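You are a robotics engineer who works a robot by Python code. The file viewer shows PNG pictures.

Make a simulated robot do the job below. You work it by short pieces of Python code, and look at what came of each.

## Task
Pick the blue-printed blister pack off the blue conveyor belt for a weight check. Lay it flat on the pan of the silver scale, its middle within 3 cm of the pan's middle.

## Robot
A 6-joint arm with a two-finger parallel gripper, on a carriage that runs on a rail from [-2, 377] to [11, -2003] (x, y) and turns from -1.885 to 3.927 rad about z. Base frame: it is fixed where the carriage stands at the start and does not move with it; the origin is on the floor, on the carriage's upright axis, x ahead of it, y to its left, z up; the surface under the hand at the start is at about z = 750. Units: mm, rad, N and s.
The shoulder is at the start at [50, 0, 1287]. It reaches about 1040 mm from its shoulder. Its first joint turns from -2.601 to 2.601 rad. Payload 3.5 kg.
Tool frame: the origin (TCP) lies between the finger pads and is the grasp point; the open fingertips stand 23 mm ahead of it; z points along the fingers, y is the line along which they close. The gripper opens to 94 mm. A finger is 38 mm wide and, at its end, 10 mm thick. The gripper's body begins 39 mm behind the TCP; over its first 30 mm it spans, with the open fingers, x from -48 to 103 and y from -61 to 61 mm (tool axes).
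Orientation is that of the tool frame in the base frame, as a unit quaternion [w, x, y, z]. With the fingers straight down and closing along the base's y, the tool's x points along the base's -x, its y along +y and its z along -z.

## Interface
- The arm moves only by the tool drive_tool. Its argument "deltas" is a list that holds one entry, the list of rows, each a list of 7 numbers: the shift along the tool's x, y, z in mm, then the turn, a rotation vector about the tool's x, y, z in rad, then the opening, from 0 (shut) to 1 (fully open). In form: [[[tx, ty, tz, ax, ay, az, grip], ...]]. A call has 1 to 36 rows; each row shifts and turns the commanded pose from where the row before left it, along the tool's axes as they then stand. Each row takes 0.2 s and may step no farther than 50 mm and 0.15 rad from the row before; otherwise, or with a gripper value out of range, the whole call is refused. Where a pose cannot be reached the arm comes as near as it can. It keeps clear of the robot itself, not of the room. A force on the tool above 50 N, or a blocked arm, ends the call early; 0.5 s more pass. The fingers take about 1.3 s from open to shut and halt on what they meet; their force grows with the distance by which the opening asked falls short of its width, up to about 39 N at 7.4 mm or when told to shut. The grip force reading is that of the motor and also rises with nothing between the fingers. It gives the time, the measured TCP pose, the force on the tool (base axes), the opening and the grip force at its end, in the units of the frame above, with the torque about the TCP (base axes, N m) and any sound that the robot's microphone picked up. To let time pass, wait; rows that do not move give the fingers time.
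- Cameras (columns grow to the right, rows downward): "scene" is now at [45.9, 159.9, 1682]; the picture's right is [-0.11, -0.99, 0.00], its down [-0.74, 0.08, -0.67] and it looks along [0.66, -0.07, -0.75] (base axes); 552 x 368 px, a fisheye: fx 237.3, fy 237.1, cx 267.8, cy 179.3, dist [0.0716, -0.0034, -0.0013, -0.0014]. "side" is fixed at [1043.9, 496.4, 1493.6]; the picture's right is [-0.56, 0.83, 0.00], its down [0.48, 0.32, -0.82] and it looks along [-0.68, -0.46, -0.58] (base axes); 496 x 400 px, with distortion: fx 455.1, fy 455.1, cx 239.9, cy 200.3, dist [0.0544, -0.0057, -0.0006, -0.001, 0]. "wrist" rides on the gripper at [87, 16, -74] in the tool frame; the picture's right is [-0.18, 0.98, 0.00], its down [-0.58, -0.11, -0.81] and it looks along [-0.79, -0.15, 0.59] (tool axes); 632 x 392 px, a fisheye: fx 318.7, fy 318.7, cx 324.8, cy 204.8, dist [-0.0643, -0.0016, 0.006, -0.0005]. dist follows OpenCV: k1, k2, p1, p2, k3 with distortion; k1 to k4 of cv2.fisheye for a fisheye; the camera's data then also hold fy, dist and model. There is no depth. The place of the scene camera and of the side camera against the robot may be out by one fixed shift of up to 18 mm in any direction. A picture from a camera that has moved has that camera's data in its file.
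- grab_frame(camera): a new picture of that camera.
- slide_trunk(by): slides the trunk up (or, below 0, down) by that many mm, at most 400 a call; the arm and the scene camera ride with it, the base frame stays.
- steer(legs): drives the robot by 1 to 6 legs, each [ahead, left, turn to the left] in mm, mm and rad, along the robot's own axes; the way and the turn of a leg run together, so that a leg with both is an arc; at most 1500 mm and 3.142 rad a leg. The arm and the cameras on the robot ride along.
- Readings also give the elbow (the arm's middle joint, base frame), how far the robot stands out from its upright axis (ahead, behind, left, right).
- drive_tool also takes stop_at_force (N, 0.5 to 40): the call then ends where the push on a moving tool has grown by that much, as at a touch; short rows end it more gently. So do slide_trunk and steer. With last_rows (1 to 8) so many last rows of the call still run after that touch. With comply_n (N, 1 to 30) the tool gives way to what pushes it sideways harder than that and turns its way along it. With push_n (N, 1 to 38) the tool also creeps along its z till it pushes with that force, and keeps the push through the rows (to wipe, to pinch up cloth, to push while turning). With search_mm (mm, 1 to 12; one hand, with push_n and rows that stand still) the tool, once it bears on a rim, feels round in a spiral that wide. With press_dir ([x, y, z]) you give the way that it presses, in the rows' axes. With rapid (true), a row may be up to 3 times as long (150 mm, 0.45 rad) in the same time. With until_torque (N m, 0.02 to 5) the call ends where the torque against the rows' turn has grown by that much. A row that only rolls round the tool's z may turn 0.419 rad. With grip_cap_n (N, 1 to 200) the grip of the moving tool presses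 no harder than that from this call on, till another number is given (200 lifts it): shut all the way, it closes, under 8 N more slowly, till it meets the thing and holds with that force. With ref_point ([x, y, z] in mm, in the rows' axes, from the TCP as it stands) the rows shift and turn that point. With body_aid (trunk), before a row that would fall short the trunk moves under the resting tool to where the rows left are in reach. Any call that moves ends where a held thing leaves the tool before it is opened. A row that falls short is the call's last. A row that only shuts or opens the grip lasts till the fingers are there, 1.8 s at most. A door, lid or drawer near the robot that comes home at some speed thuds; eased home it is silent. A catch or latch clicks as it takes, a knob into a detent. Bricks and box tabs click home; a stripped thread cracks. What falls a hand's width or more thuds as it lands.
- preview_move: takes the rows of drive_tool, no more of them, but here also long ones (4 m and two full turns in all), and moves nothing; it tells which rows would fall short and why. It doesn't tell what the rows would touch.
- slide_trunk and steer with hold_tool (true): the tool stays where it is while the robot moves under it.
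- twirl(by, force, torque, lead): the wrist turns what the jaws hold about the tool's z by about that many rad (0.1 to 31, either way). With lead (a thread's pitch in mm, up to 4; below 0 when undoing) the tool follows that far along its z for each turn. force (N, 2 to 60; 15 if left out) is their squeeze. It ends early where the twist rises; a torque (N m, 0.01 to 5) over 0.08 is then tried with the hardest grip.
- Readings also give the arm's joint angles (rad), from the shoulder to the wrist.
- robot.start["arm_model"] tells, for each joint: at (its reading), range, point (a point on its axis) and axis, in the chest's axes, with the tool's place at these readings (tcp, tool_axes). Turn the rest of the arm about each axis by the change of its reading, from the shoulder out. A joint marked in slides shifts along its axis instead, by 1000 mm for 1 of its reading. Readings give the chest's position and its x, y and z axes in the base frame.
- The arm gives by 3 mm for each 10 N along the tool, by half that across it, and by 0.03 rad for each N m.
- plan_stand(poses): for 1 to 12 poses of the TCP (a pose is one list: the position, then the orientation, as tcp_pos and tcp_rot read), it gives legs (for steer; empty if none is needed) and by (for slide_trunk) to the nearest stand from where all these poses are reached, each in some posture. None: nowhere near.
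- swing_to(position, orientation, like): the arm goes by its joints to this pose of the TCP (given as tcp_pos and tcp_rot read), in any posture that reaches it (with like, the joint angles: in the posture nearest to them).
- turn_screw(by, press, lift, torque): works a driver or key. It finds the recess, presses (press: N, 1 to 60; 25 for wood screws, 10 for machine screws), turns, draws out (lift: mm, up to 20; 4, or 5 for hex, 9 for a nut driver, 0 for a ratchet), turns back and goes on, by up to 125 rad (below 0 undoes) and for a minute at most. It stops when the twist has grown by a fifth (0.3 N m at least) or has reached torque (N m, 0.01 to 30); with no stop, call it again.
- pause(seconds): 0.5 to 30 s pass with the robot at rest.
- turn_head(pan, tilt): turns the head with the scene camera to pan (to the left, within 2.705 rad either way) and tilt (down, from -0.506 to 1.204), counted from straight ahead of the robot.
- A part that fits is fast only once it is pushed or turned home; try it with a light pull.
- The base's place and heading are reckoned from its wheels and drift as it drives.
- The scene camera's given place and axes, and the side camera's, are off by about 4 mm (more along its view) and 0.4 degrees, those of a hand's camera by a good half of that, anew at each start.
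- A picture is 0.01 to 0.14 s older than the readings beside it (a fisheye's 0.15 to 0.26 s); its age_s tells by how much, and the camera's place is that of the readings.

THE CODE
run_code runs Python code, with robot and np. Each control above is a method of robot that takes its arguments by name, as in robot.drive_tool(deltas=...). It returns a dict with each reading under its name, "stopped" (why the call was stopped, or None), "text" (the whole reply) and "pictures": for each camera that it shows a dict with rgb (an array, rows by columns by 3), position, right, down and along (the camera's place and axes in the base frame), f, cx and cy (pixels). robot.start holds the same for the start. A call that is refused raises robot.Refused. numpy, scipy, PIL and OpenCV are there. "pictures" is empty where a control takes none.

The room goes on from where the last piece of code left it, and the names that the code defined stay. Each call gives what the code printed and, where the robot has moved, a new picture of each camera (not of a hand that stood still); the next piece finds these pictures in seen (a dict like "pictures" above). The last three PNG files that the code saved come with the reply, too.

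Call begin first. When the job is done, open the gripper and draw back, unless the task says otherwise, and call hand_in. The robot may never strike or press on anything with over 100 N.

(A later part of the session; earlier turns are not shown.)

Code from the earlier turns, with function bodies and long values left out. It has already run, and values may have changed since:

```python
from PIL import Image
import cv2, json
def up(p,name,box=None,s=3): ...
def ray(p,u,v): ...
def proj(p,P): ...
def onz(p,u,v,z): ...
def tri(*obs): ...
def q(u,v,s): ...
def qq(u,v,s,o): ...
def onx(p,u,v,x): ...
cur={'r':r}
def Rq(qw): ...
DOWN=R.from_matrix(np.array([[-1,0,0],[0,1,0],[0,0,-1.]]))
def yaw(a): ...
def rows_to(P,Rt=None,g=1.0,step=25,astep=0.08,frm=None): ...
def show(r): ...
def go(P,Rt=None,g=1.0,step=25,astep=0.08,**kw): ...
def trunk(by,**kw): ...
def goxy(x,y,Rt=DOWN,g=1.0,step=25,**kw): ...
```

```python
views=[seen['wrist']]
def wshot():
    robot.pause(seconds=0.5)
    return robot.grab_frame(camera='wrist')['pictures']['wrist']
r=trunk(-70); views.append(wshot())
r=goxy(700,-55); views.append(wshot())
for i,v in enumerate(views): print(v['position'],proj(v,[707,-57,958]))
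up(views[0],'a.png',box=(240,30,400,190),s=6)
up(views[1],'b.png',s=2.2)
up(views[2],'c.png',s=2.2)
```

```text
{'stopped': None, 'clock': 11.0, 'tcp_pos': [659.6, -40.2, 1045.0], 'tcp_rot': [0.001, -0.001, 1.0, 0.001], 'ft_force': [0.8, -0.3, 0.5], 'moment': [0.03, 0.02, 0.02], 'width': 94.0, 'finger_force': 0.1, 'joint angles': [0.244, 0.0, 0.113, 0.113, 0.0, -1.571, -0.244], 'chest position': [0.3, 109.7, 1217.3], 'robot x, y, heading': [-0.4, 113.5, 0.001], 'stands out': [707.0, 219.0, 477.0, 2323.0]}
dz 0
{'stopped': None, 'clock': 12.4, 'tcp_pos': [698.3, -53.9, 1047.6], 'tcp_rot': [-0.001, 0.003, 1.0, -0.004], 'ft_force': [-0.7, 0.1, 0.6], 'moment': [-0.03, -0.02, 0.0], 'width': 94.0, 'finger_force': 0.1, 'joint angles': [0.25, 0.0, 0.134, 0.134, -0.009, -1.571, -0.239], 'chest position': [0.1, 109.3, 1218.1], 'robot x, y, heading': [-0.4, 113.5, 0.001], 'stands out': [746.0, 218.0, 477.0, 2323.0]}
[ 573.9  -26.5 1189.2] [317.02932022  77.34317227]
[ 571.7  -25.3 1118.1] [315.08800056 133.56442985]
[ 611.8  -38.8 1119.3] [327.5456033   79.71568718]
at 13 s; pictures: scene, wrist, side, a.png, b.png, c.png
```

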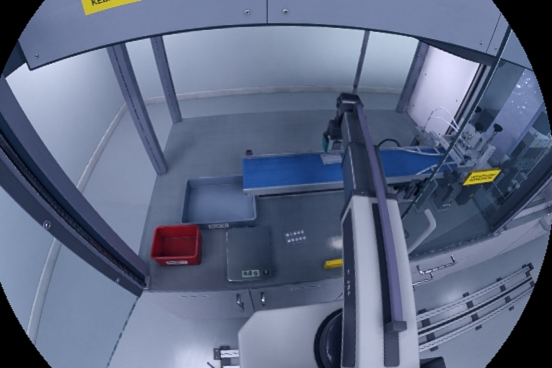

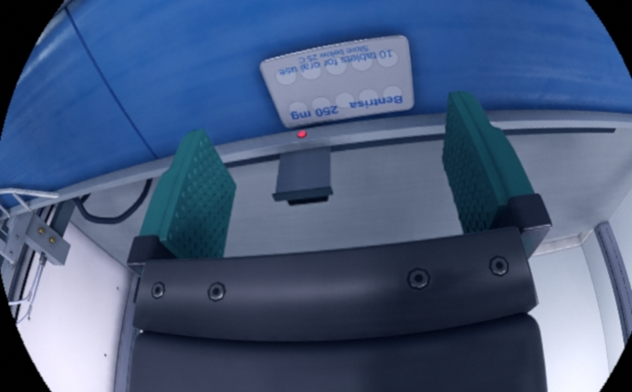

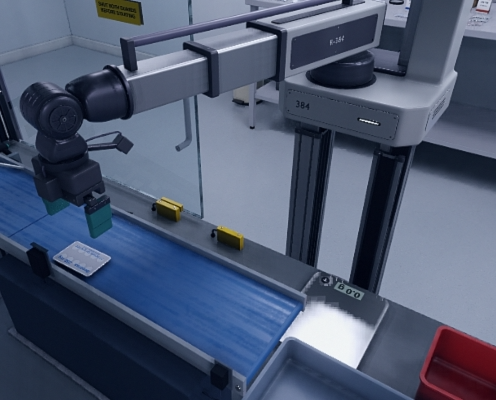

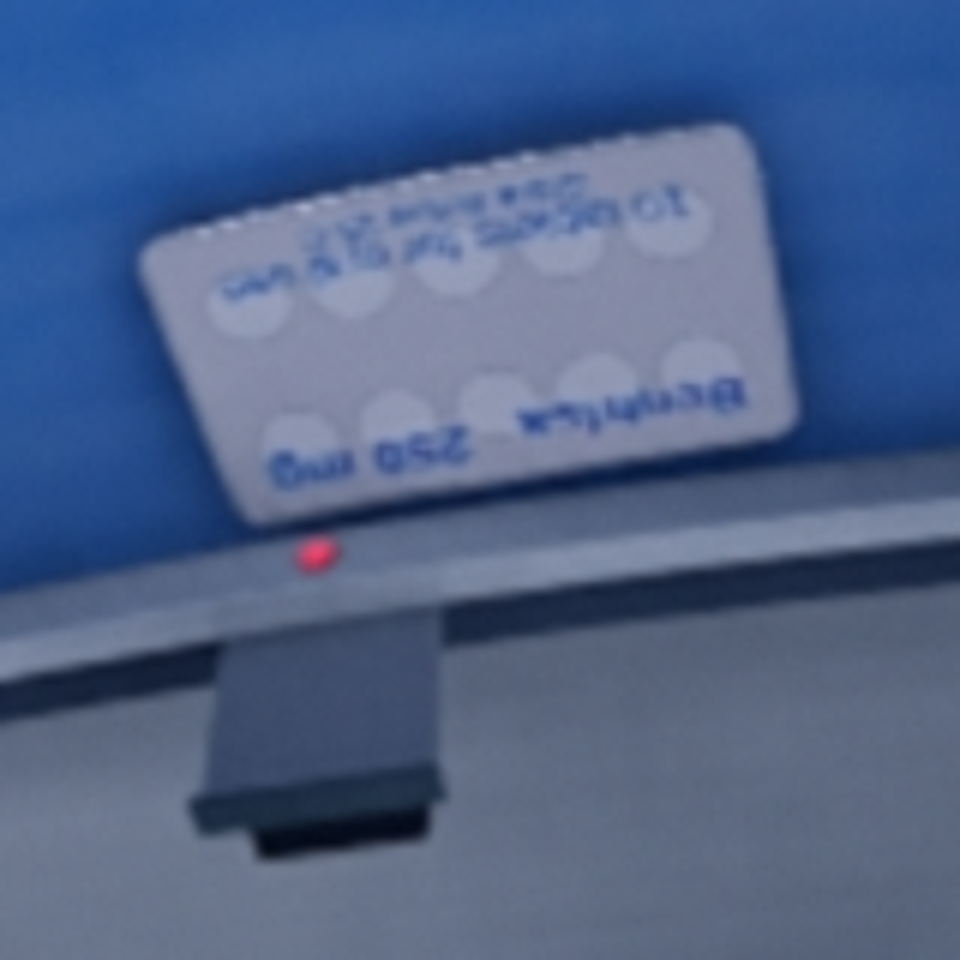

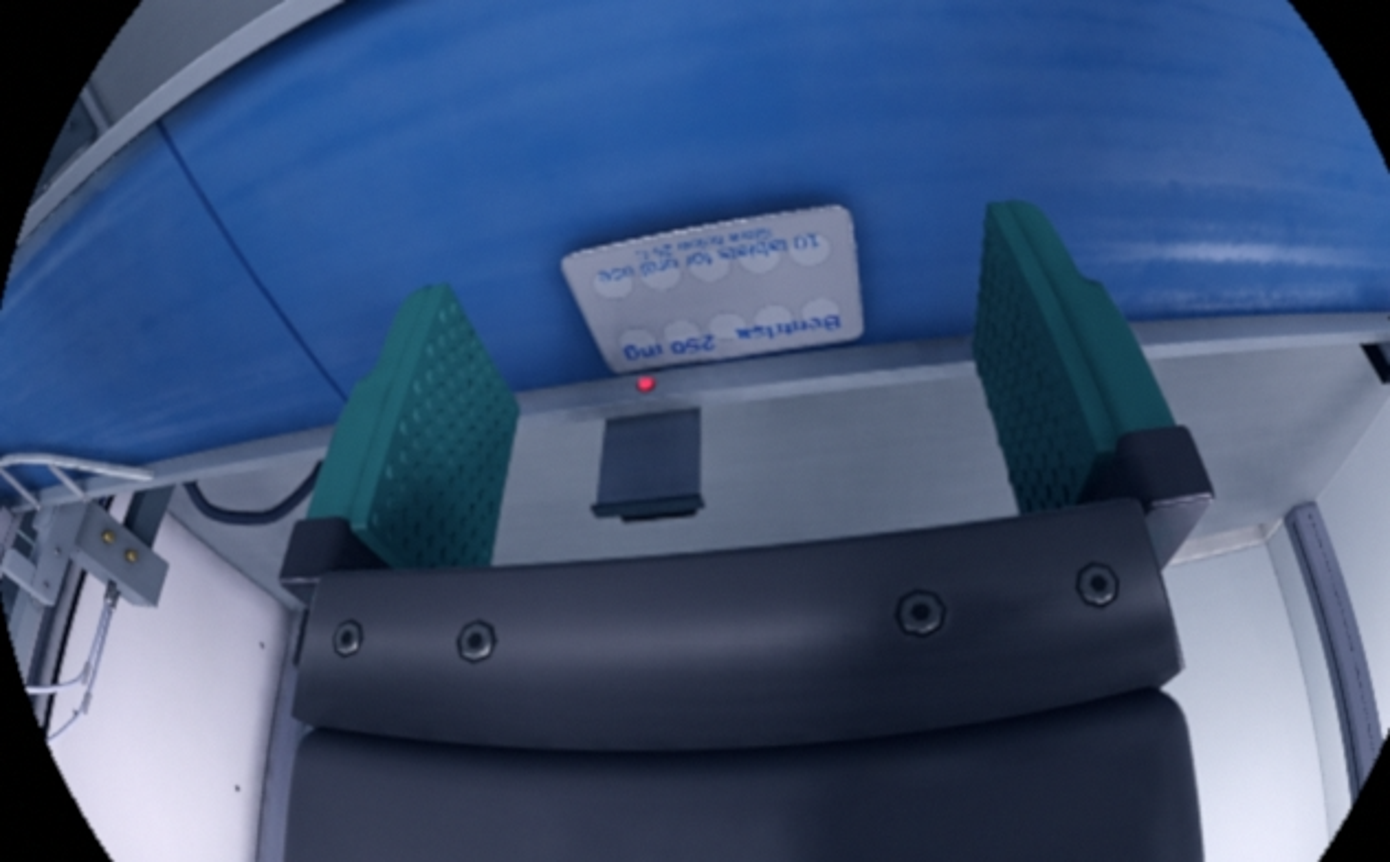

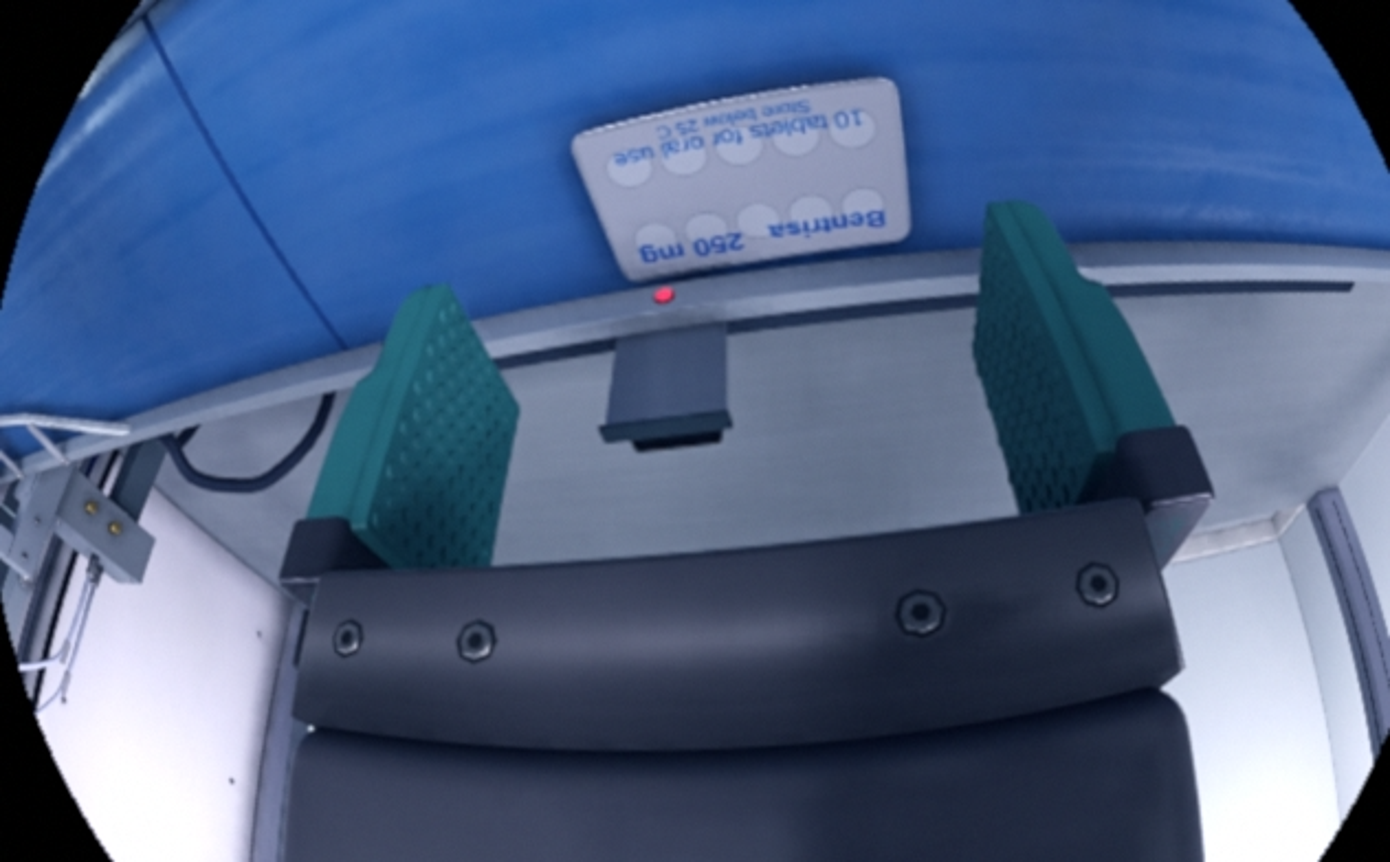

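```python
from scipy.optimize import least_squares
from scipy.ndimage import map_coordinates, gaussian_filter
def rect_pts(x,n=14):
    cx,cy,z,a,W,L=x; c,s=np.cos(a),np.sin(a); ex=np.array([c,s,0]);ey=np.array([-s,c,0]);C=np.array([cx,cy,z]);out=[]
    for t in np.linspace(-.8,.8,n):
        out+= [(C+ex*W/2+ey*t*L/2,ex,0),(C-ex*W/2+ey*t*L/2,-ex,1),(C+ey*L/2+ex*t*W/2,ey,2),(C-ey*L/2+ex*t*W/2,-ey,3)]
    return out
def edges(v,x,rng=6):
    im=gaussian_filter(v['rgb'][...,0].astype(float),0.6);E=[]
    for P,n,k in rect_pts(x):
        a=proj(v,P);b=proj(v,P+n);d=(b-a)/np.linalg.norm(b-a)
        ts=np.arange(-rng,rng+.01,.1);pr=map_coordinates(im,[a[1]+ts*d[1],a[0]+ts*d[0]],order=3)
        gr=np.gradient(pr);i=np.argmin(gr);E.append((a+ts[i]*d,k))
    return E
def fit(vs,x0,rngs=(8,4,3),fix={}):
    x=np.array(x0,float)
    for rng in rngs:
        O=[(ray(v,*e),k) for v in vs for e,k in edges(v,x,rng)]
        def res(x):
            cx,cy,z,a,W,L=x;c,s=np.cos(a),np.sin(a);out=[]
            for (o,d),k in O:
                P=o+d*(z-o[2])/d[2];u=(P[0]-cx)*c+(P[1]-cy)*s;w=-(P[0]-cx)*s+(P[1]-cy)*c
                out.append([u-W/2,-u-W/2,w-L/2,-w-L/2][k])
            for i,val in fix.items(): out+= [(x[i]-val)*100]
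            return np.array(out)
        s=least_squares(res,x,loss='soft_l1',f_scale=.4);x=s.x
    return x.round(3),round(float(np.sqrt(np.mean(s.fun**2))),2)
xp,e=fit(views,[709,-57,955,0.02,55,87]);print(xp,e)
for v in views: print(fit([v],xp,(4,3),{2:xp[2]}))
print('dot',tri((views[0],*qq(316,554,6,(240,30))),(views[1],*q(645,383,2.2)),(views[2],*q(664,295,2.2))))
print('bracket top L',tri((views[0],*qq(192,800,6,(240,30))),(views[1],*q(594,505,2.2)),(views[2],*q(600,428,2.2))))
print('bracket top R',tri((views[0],*qq(438,763,6,(240,30))),(views[1],*q(701,493,2.2)),(views[2],*q(728,410,2.2))))
print('seam far',tri((views[1],*q(344,397,2.2)),(views[2],*q(345,348,2.2)),(views[0],180,141)))
print('seam near',tri((views[1],*q(158,123,2.2)),(views[2],*q(146,22,2.2)),(views[0],114,23)))
```

```text
[ 7.19017e+02 -5.55470e+01  9.46249e+02  2.90000e-02  5.74530e+01
  8.37710e+01] 1.66
(array([ 7.22016e+02, -5.85100e+01,  9.46249e+02,  3.30000e-02,
        5.68240e+01,  9.01510e+01]), 0.19)
(array([ 7.18993e+02, -5.61080e+01,  9.46249e+02,  2.40000e-02,
        5.74300e+01,  8.28800e+01]), 0.67)
(array([ 7.17894e+02, -5.56440e+01,  9.46249e+02,  2.90000e-02,
        5.74210e+01,  8.24390e+01]), 0.63)
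dot (array([765.4, -90.6, 936.8]), [4.2, 1.5, 3.0])
bracket top L (array([ 773.7, -109.7,  985. ]), [3.4, 2.2, 1.5])
bracket top R (array([769.6, -68.9, 987.6]), [4.3, 1.9, 2.4])
seam far (array([ 780.6, -256.2,  905.5]), [6.2, 2.0, 4.3])
seam near (array([ 591.8, -224.7,  938.9]), [2.1, 2.2, 4.1])
at 13 s; pictures: none, as the robot has not moved
```

```python
def overlay(v,x,name,box,s=6,rng=4):
    im=np.array(Image.fromarray(v['rgb']).crop(box).resize(((box[2]-box[0])*s,(box[3]-box[1])*s),Image.BICUBIC))
    for e,k in edges(v,x,rng): cv2.circle(im,(int((e[0]-box[0]+.5)*s),int((e[1]-box[1]+.5)*s)),2,(255,0,0),-1)
    for P,n,k in rect_pts(x):
        e=proj(v,P); cv2.circle(im,(int((e[0]-box[0]+.5)*s),int((e[1]-box[1]+.5)*s)),2,(0,255,0),-1)
    Image.fromarray(im).save(name)
xs=[]
for v in views:
    x,e=fit([v],[720,-57,948,0.03,57,90],(7,4,3),{2:948}); xs.append(x); print(x,e)
overlay(views[0],xs[0],'a.png',(240,20,430,180))
overlay(views[1],xs[1],'b.png',(240,70,430,230))
overlay(views[2],xs[2],'c.png',(240,20,430,180))
```

```text
[ 7.2096e+02 -5.8272e+01  9.4800e+02  3.1000e-02  5.6403e+01  8.9499e+01] 0.18
[ 7.17375e+02 -5.14590e+01  9.48000e+02  3.00000e-02  5.68900e+01
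  9.07040e+01] 0.26
[ 7.16832e+02 -5.27120e+01  9.48000e+02  3.00000e-02  5.70420e+01
  8.71420e+01] 0.65
at 13 s; pictures: a.png, b.png, c.png
```

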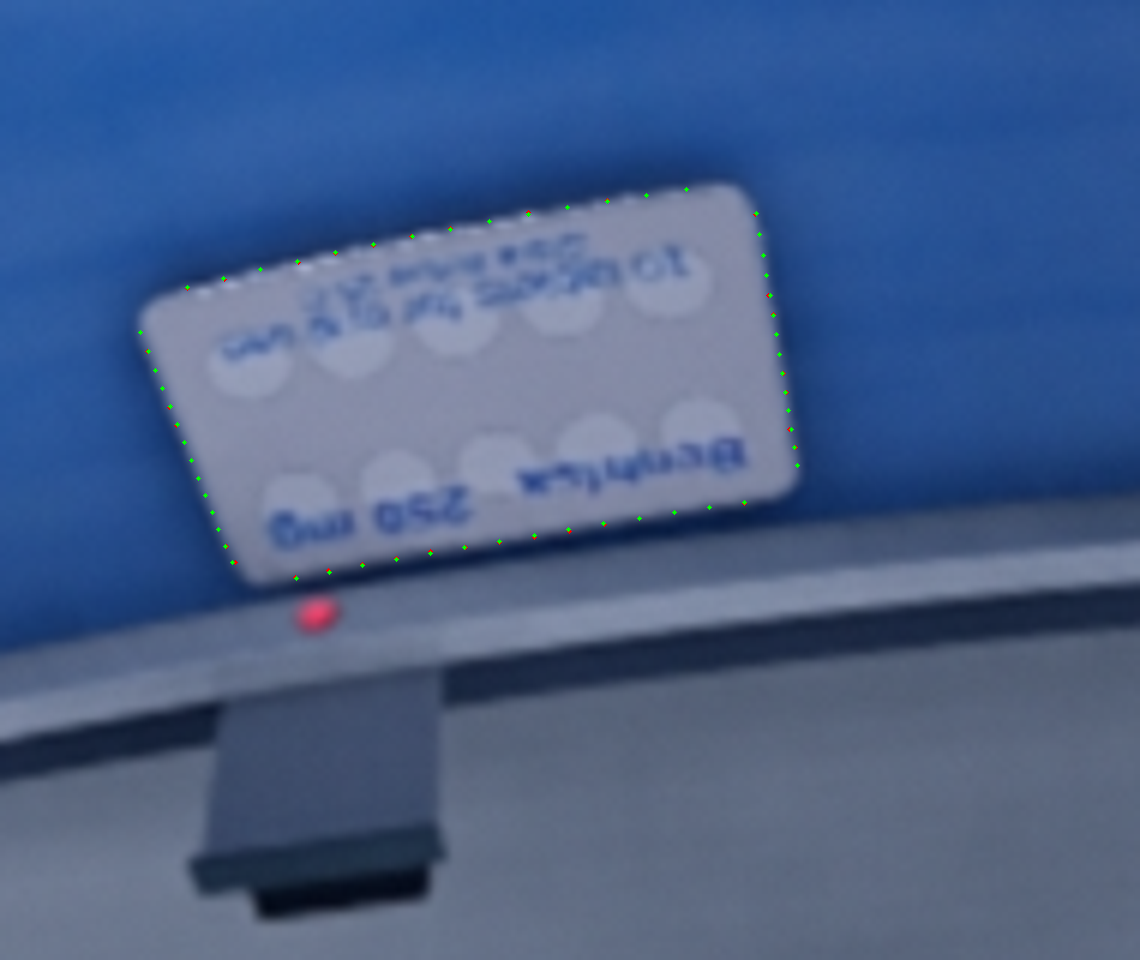

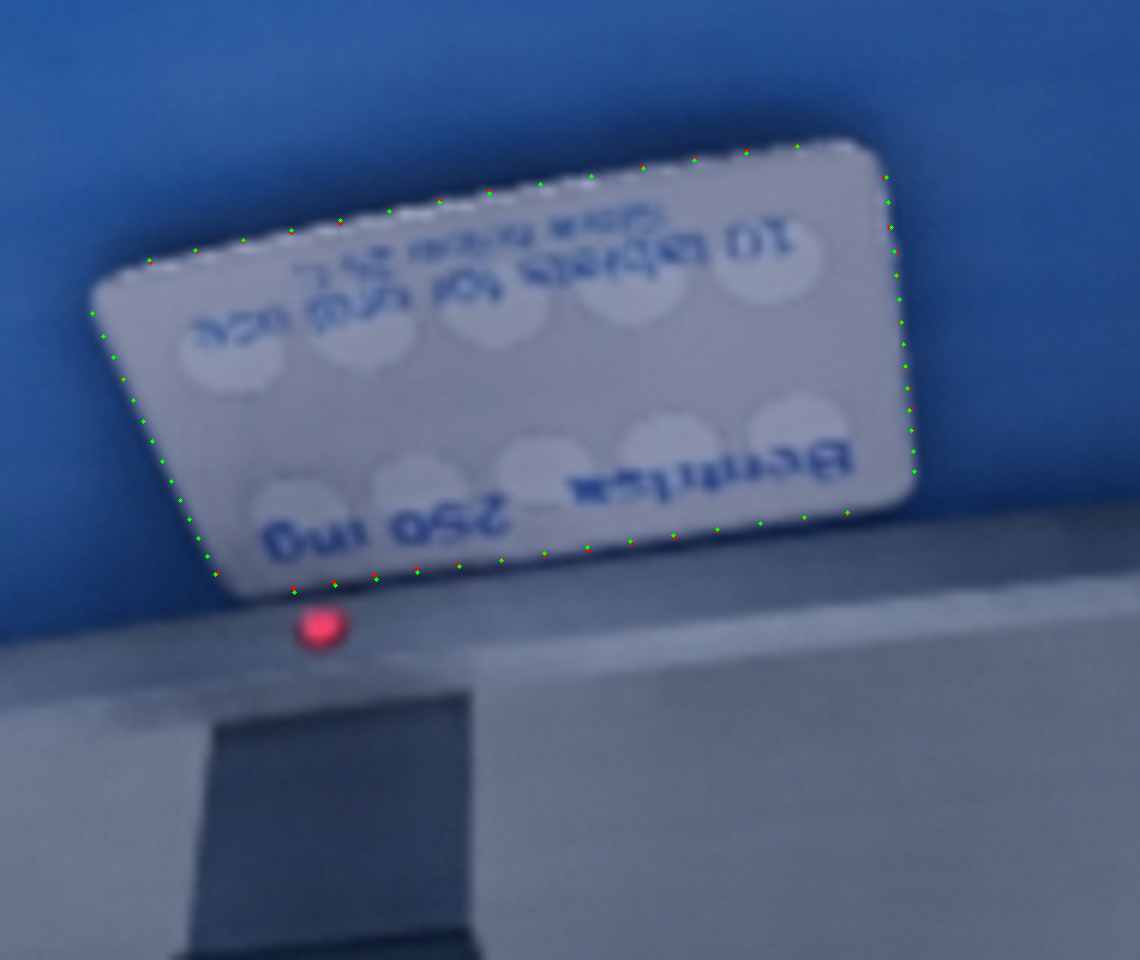

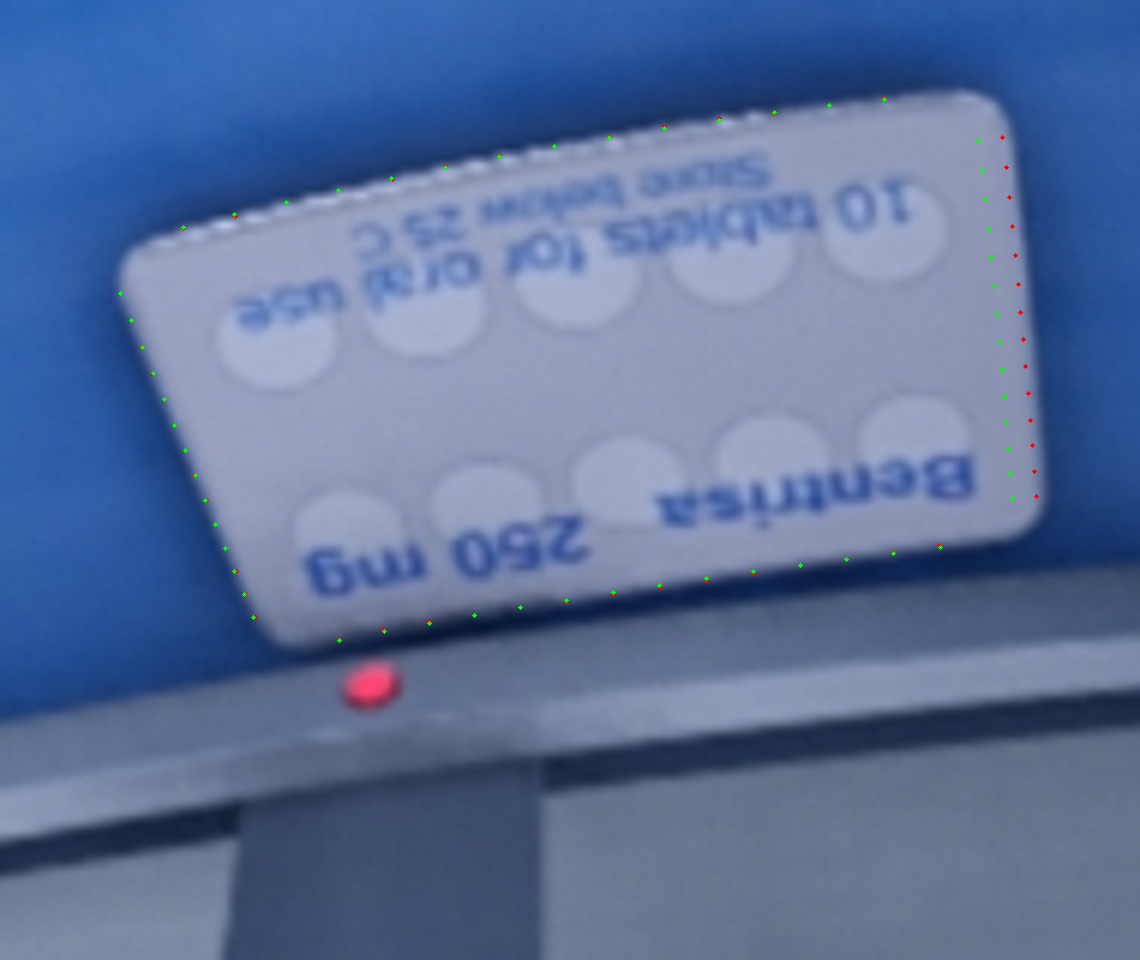

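```python
V=[views[1],views[2]]
for (x,y) in [(700,30),(650,30),(680,-110)]:
    goxy(x,y); robot.pause(seconds=0.5); V.append(wshot())
def fit1(v,x0,z):
    return fit([v],x0,(8,8,5,3),{2:z})
for z in (944,948,952,956):
    print(z)
    for v in V:
        x,e=fit1(v,[717-(z-948)*.7,-51.5,z,0.03,57,90],z); print('  ',np.round(x,2).tolist(),e)
```

```text
dz 0
{'stopped': None, 'clock': 14.4, 'tcp_pos': [700.1, 28.1, 1046.1], 'tcp_rot': [0.0, -0.001, 1.0, 0.0], 'ft_force': [0.0, 0.9, 0.1], 'moment': [0.01, 0.01, 0.02], 'width': 94.0, 'finger_force': 0.1, 'joint angles': [0.127, 0.0, 0.127, 0.127, 0.0, -1.571, -0.127], 'chest position': [0.3, 109.3, 1218.0], 'robot x, y, heading': [-0.4, 113.5, 0.001], 'stands out': [749.0, 219.0, 477.0, 2323.0]}
dz 0
{'stopped': None, 'clock': 16.3, 'tcp_pos': [651.1, 28.9, 1046.1], 'tcp_rot': [0.001, -0.001, 1.0, 0.0], 'ft_force': [0.2, -1.2, 0.5], 'moment': [0.01, -0.01, 0.01], 'width': 94.0, 'finger_force': 0.1, 'joint angles': [0.134, 0.0, 0.103, 0.103, 0.0, -1.569, -0.136], 'chest position': [0.1, 109.3, 1218.1], 'robot x, y, heading': [-0.3, 113.5, 0.001], 'stands out': [698.0, 218.0, 477.0, 2323.0]}
dz 0
{'stopped': None, 'clock': 19.0, 'tcp_pos': [679.2, -110.3, 1045.9], 'tcp_rot': [0.0, -0.001, 1.0, 0.001], 'ft_force': [-0.6, 0.1, 0.5], 'moment': [-0.01, 0.0, 0.0], 'width': 94.0, 'finger_force': 0.1, 'joint angles': [0.337, 0.0, 0.134, 0.134, 0.002, -1.573, -0.339], 'chest position': [0.2, 109.5, 1218.0], 'robot x, y, heading': [-0.4, 113.5, 0.001], 'stands out': [728.0, 219.0, 477.0, 2323.0]}
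944
   [720.8, -52.07, 944.0, 0.03, 58.19, 92.84] 0.25
   [719.21, -51.23, 944.0, 0.03, 58.37, 92.78] 0.16
   [718.99, -57.47, 944.0, 0.04, 58.47, 93.07] 0.65
   [723.9, -58.05, 944.0, 0.02, 58.62, 92.52] 1.56
   [722.18, -46.63, 944.0, 0.03, 58.8, 92.83] 0.71
948
   [717.38, -51.46, 948.0, 0.03, 56.85, 90.7] 0.24
   [716.76, -50.94, 948.0, 0.03, 57.05, 90.67] 0.16
   [716.58, -55.19, 948.0, 0.04, 57.12, 90.95] 0.64
   [720.3, -55.73, 948.0, 0.02, 57.31, 90.41] 1.53
   [719.26, -47.72, 948.0, 0.03, 57.48, 90.69] 0.68
952
   [713.95, -50.85, 952.0, 0.03, 55.53, 88.57] 0.24
   [714.31, -50.66, 952.0, 0.03, 55.71, 88.55] 0.15
   [714.18, -52.9, 952.0, 0.04, 55.79, 88.81] 0.62
   [716.7, -53.61, 952.0, 0.02, 55.91, 88.72] 1.06
   [716.35, -48.78, 952.0, 0.03, 56.13, 88.6] 0.68
956
   [710.52, -50.23, 956.0, 0.03, 54.2, 86.44] 0.23
   [711.86, -50.38, 956.0, 0.03, 54.38, 86.43] 0.15
   [711.78, -50.62, 956.0, 0.04, 54.45, 86.7] 0.61
   [713.17, -51.7, 956.0, 0.03, 54.65, 87.43] 1.51
   [713.44, -49.87, 956.0, 0.03, 54.78, 86.46] 0.64
at 20 s; pictures: scene, wrist, side
```

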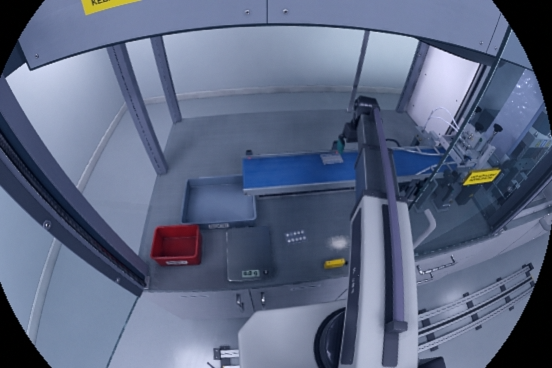

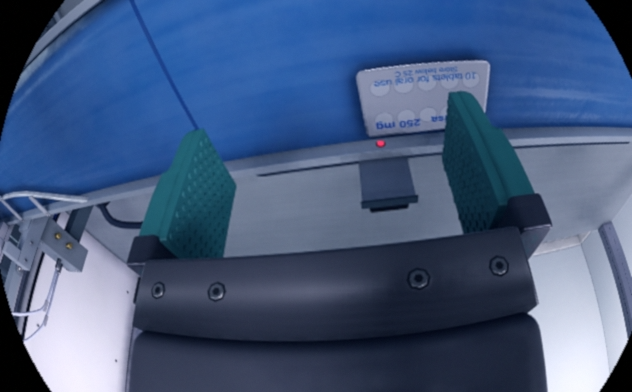

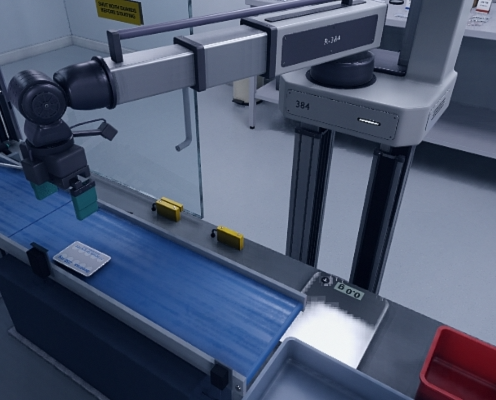

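```python
up(V[2],'a.png',box=(100,40,320,260),s=5)
up(V[4],'b.png',box=(330,40,550,260),s=5)
print('dot',tri((V[0],*q(645,383,2.2)),(V[1],*q(664,295,2.2)),(V[4],380.5,143.5)))
print('bracket top L',tri((V[0],*q(594,505,2.2)),(V[1],*q(600,428,2.2)),(V[4],361,203)))
print('bracket top R',tri((V[0],*q(701,493,2.2)),(V[1],*q(728,410,2.2)),(V[4],416,195)))
YAW=yaw(0.03)
r=goxy(710,-50.3,YAW); robot.pause(seconds=0.5); v=wshot(); print(fit1(v,[711.5,-50.3,956.5,0.03,54,86],956.5))
```

```text
dot (array([749.1, -83.1, 954.3]), [1.3, 0.1, 1.4])
bracket top L (array([ 757.9, -101.1,  997.6]), [1.2, 0.6, 1.5])
bracket top R (array([759. , -64.7, 995.8]), [0.8, 0.3, 1.1])
dz 0
{'stopped': None, 'clock': 21.2, 'tcp_pos': [709.9, -49.8, 1045.3], 'tcp_rot': [-0.004, -0.015, 1.0, 0.0], 'ft_force': [-0.3, -0.6, 0.3], 'moment': [0.0, -0.03, -0.02], 'width': 94.0, 'finger_force': 0.1, 'joint angles': [0.237, 0.0, 0.141, 0.141, -0.003, -1.578, -0.265], 'chest position': [0.2, 109.1, 1218.0], 'robot x, y, heading': [-0.4, 113.4, 0.001], 'stands out': [760.0, 219.0, 477.0, 2323.0]}
(array([ 7.12309e+02, -4.98160e+01,  9.56500e+02,  3.60000e-02,
        5.45940e+01,  8.64630e+01]), 0.17)
at 22 s; pictures: scene, wrist, side, a.png, b.png
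```

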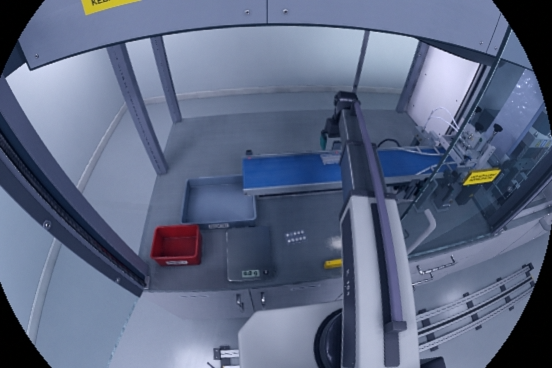

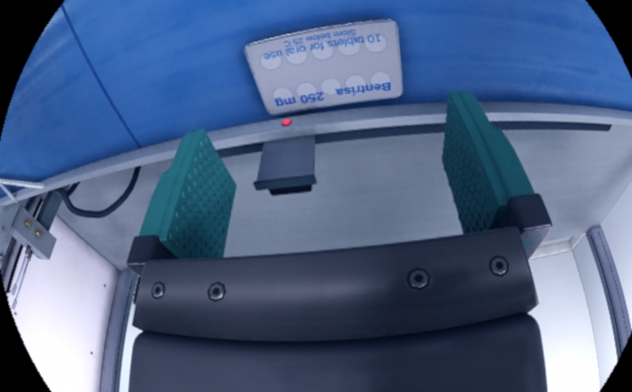

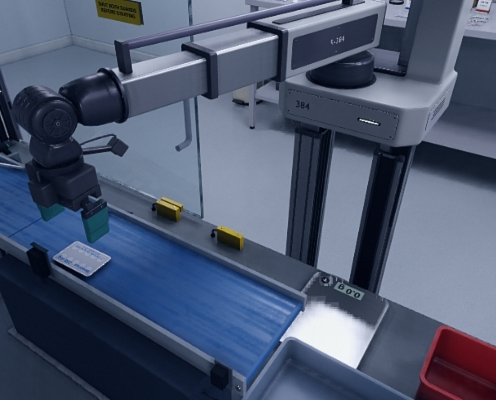

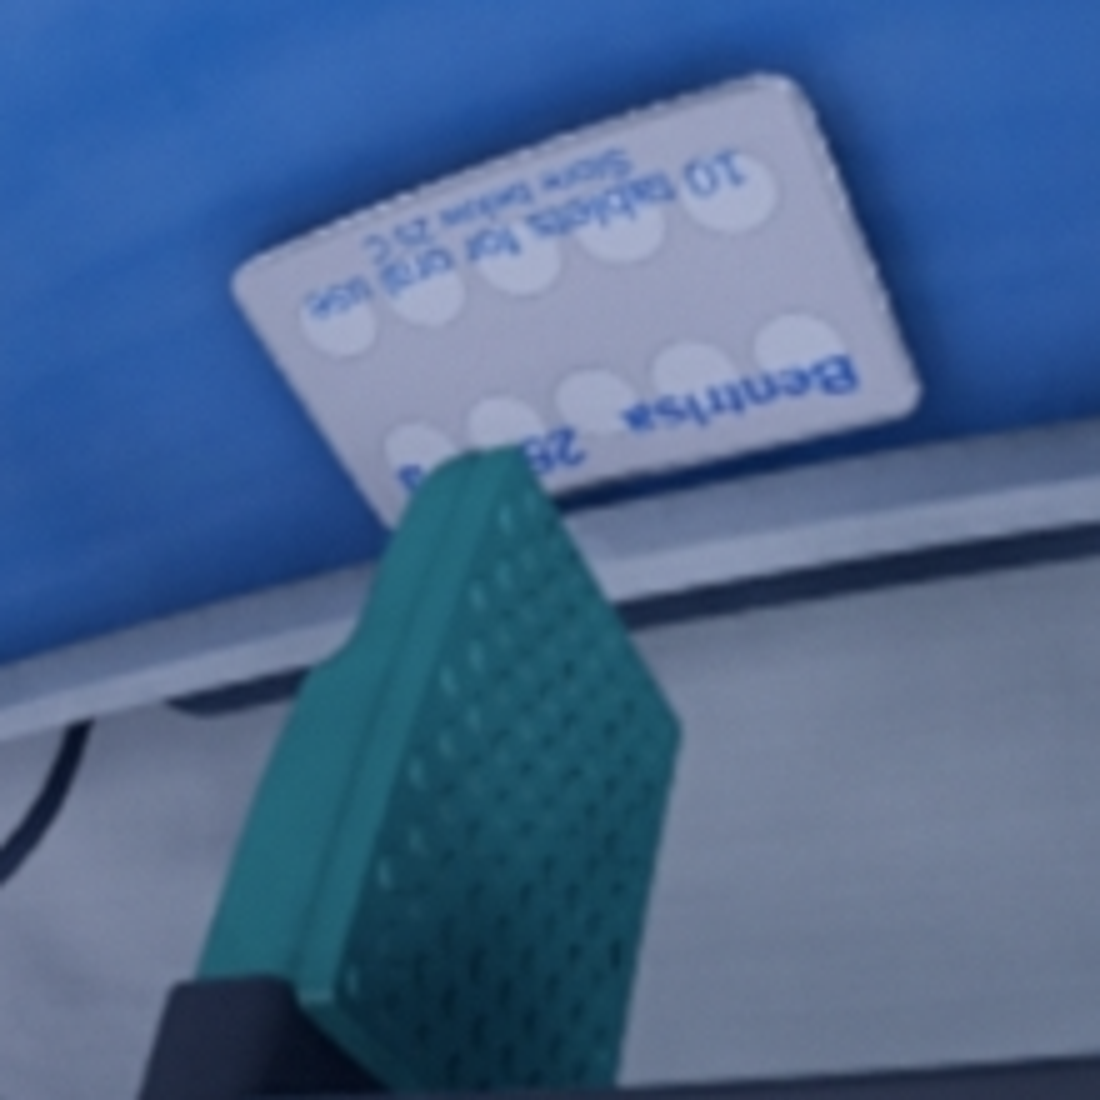

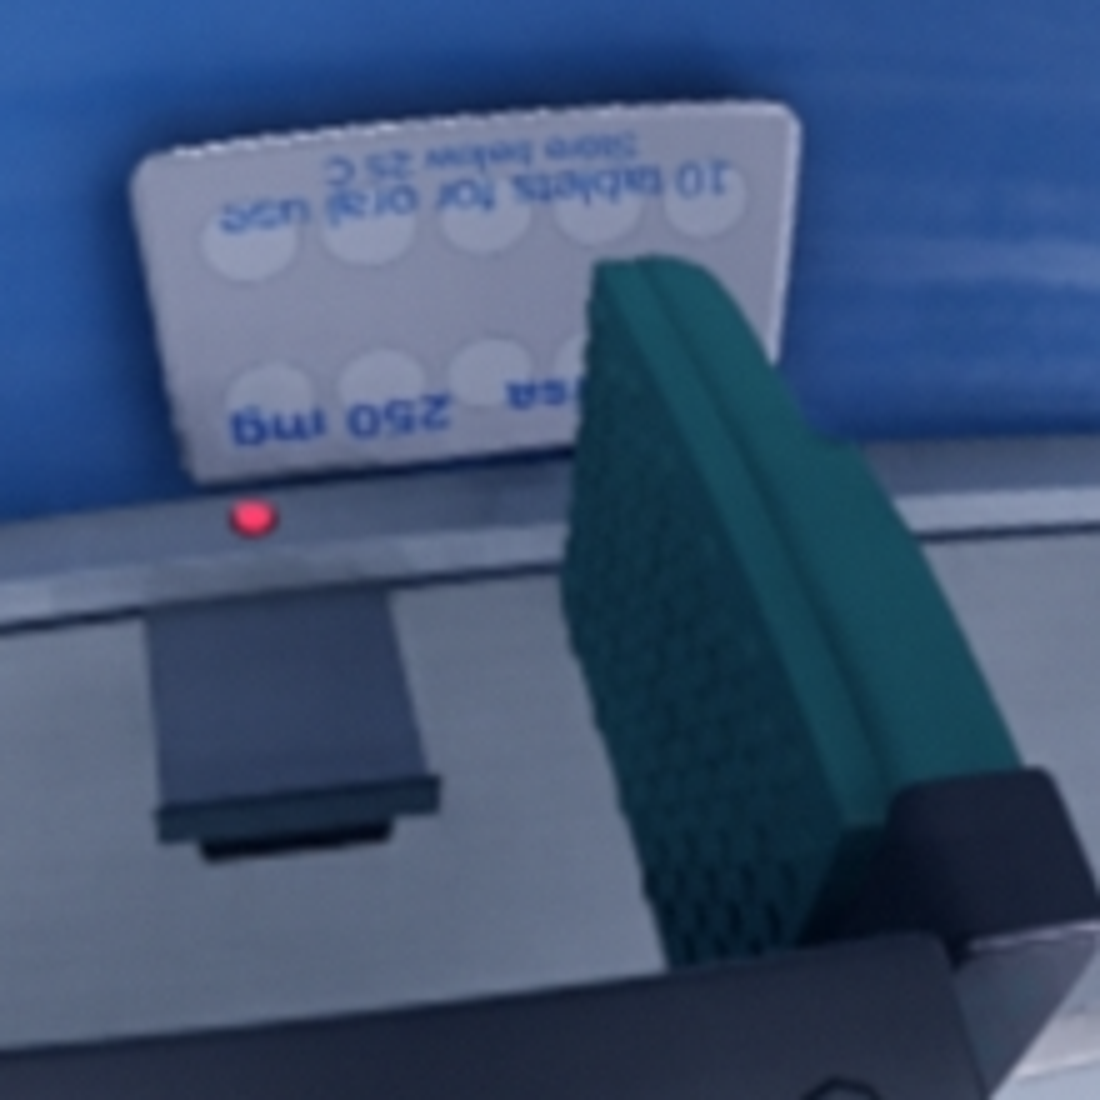

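```python
def tool_of(v):
    # tool pose from the camera's pose (as read at the picture)
    return Rq(cur['r']['tcp_rot']),np.array(cur['r']['tcp_pos'])
def tips(v):
    Rt,p=tool_of(v); n=Rt.apply([0,0,1]); out=[]
    for u,w in [(446,284),(519,410),(988,204),(973,350)]:
        o,d=ray(v,*q(u,w,2.2)); P=o+d*((p+23*n-o)@n)/(d@n); out.append(Rt.inv().apply(P-p).round(1))
    return out
r=trunk(-55,stop_at_force=4)
cur['r']=robot.pause(seconds=0.7); show(cur['r'])
v=robot.grab_frame(camera='wrist')['pictures']['wrist']
print(tips(v))
x,e=fit1(v,[711.5,-50.3,956.5,0.03,54,86],956.5); print(np.round(x,3).tolist(),e)
Rt,p=tool_of(v); print('pack in tool',Rt.inv().apply(x[:3]-p))
overlay(v,x,'a.png',(160,50,500,250),s=4)
```

```text
{'stopped': None, 'clock': 26.1, 'tcp_pos': [710.1, -50.0, 990.8], 'tcp_rot': [-0.004, -0.015, 1.0, 0.0], 'ft_force': [1.2, 0.2, 0.4], 'moment': [-0.02, 0.0, 0.04], 'width': 94.0, 'finger_force': 0.0, 'joint angles': [0.237, 0.0, 0.14, 0.14, -0.003, -1.578, -0.265], 'chest position': [0.6, 110.0, 1162.8], 'robot x, y, heading': [-0.4, 113.5, 0.001], 'stands out': [759.0, 219.0, 477.0, 2323.0]}
{'stopped': None, 'clock': 26.8, 'tcp_pos': [710.1, -50.0, 990.8], 'tcp_rot': [-0.004, -0.015, 1.0, 0.0], 'ft_force': [-0.3, -0.3, -0.2], 'moment': [-0.01, 0.01, 0.0], 'width': 94.0, 'finger_force': 0.1, 'joint angles': [0.237, 0.0, 0.14, 0.14, -0.003, -1.578, -0.265], 'chest position': [0.5, 110.0, 1162.8], 'robot x, y, heading': [-0.4, 113.5, 0.001], 'stands out': [759.0, 218.0, 477.0, 2323.0]}
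[array([ 17.3, -48.6,  23. ]), array([-20.7, -48.7,  23. ]), array([17.5, 49.8, 23. ]), array([-19. ,  49.5,  23. ])]
[712.783, -49.901, 956.5, 0.015, 53.525, 85.356] 0.45
pack in tool [-2.95901028e+00  1.43698459e-02  3.42774320e+01]
at 27 s; pictures: scene, wrist, side, a.png
```

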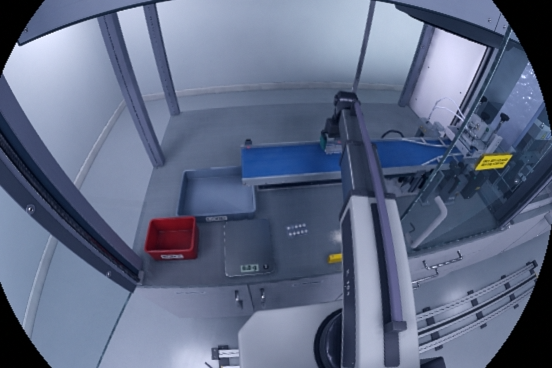

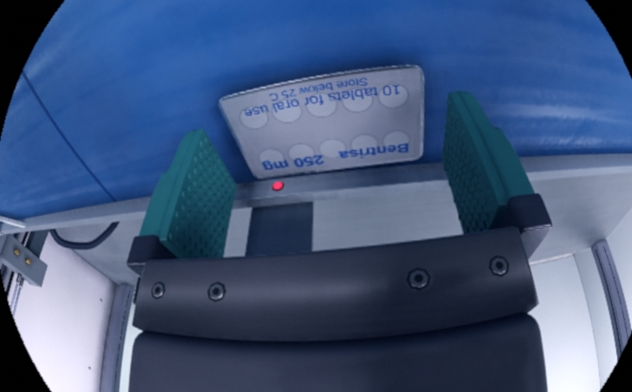

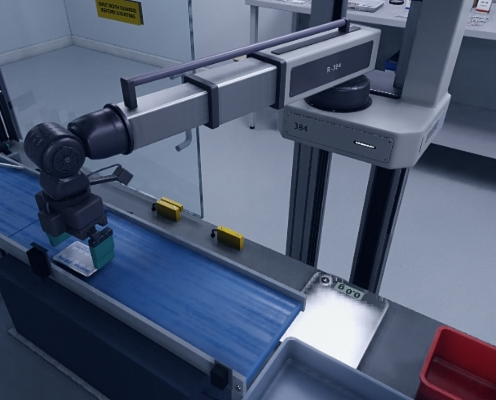

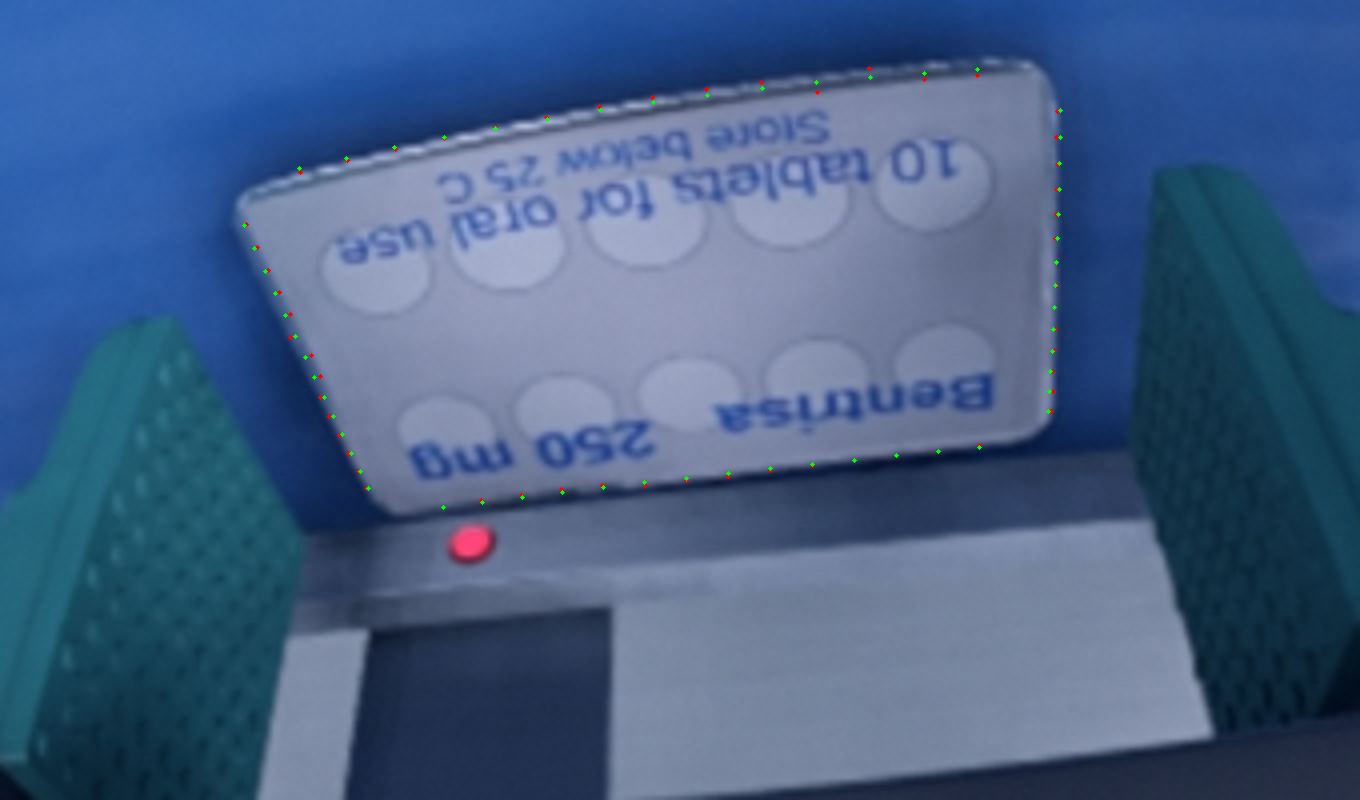

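```python
r=trunk(-14,stop_at_force=3)
cur['r']=robot.pause(seconds=0.7); show(cur['r'])
v=robot.grab_frame(camera='wrist')['pictures']['wrist']
up(v,'a.png',box=(140,60,520,270),s=3.5)
up(robot.grab_frame(camera='side')['pictures']['side'],'b.png',box=(20,190,150,310),s=8)
```

```text
{'stopped': None, 'clock': 28.1, 'tcp_pos': [710.3, -50.8, 976.8], 'tcp_rot': [-0.004, -0.015, 1.0, 0.0], 'ft_force': [-1.0, 0.2, -0.5], 'moment': [0.01, 0.0, 0.02], 'width': 94.0, 'finger_force': 0.1, 'joint angles': [0.237, 0.0, 0.14, 0.14, -0.003, -1.578, -0.265], 'chest position': [-0.0, 109.0, 1147.4], 'robot x, y, heading': [-0.4, 113.5, 0.001], 'stands out': [759.0, 219.0, 477.0, 2323.0]}
{'stopped': None, 'clock': 28.9, 'tcp_pos': [710.2, -50.8, 977.0], 'tcp_rot': [-0.004, -0.015, 1.0, 0.0], 'ft_force': [0.0, 0.4, 0.2], 'moment': [-0.02, 0.0, -0.01], 'width': 94.0, 'finger_force': 0.1, 'joint angles': [0.237, 0.0, 0.14, 0.14, -0.003, -1.578, -0.265], 'chest position': [-0.1, 109.0, 1147.6], 'robot x, y, heading': [-0.4, 113.5, 0.001], 'stands out': [759.0, 218.0, 477.0, 2323.0]}
at 29 s; pictures: scene, wrist, side, a.png, b.png
```

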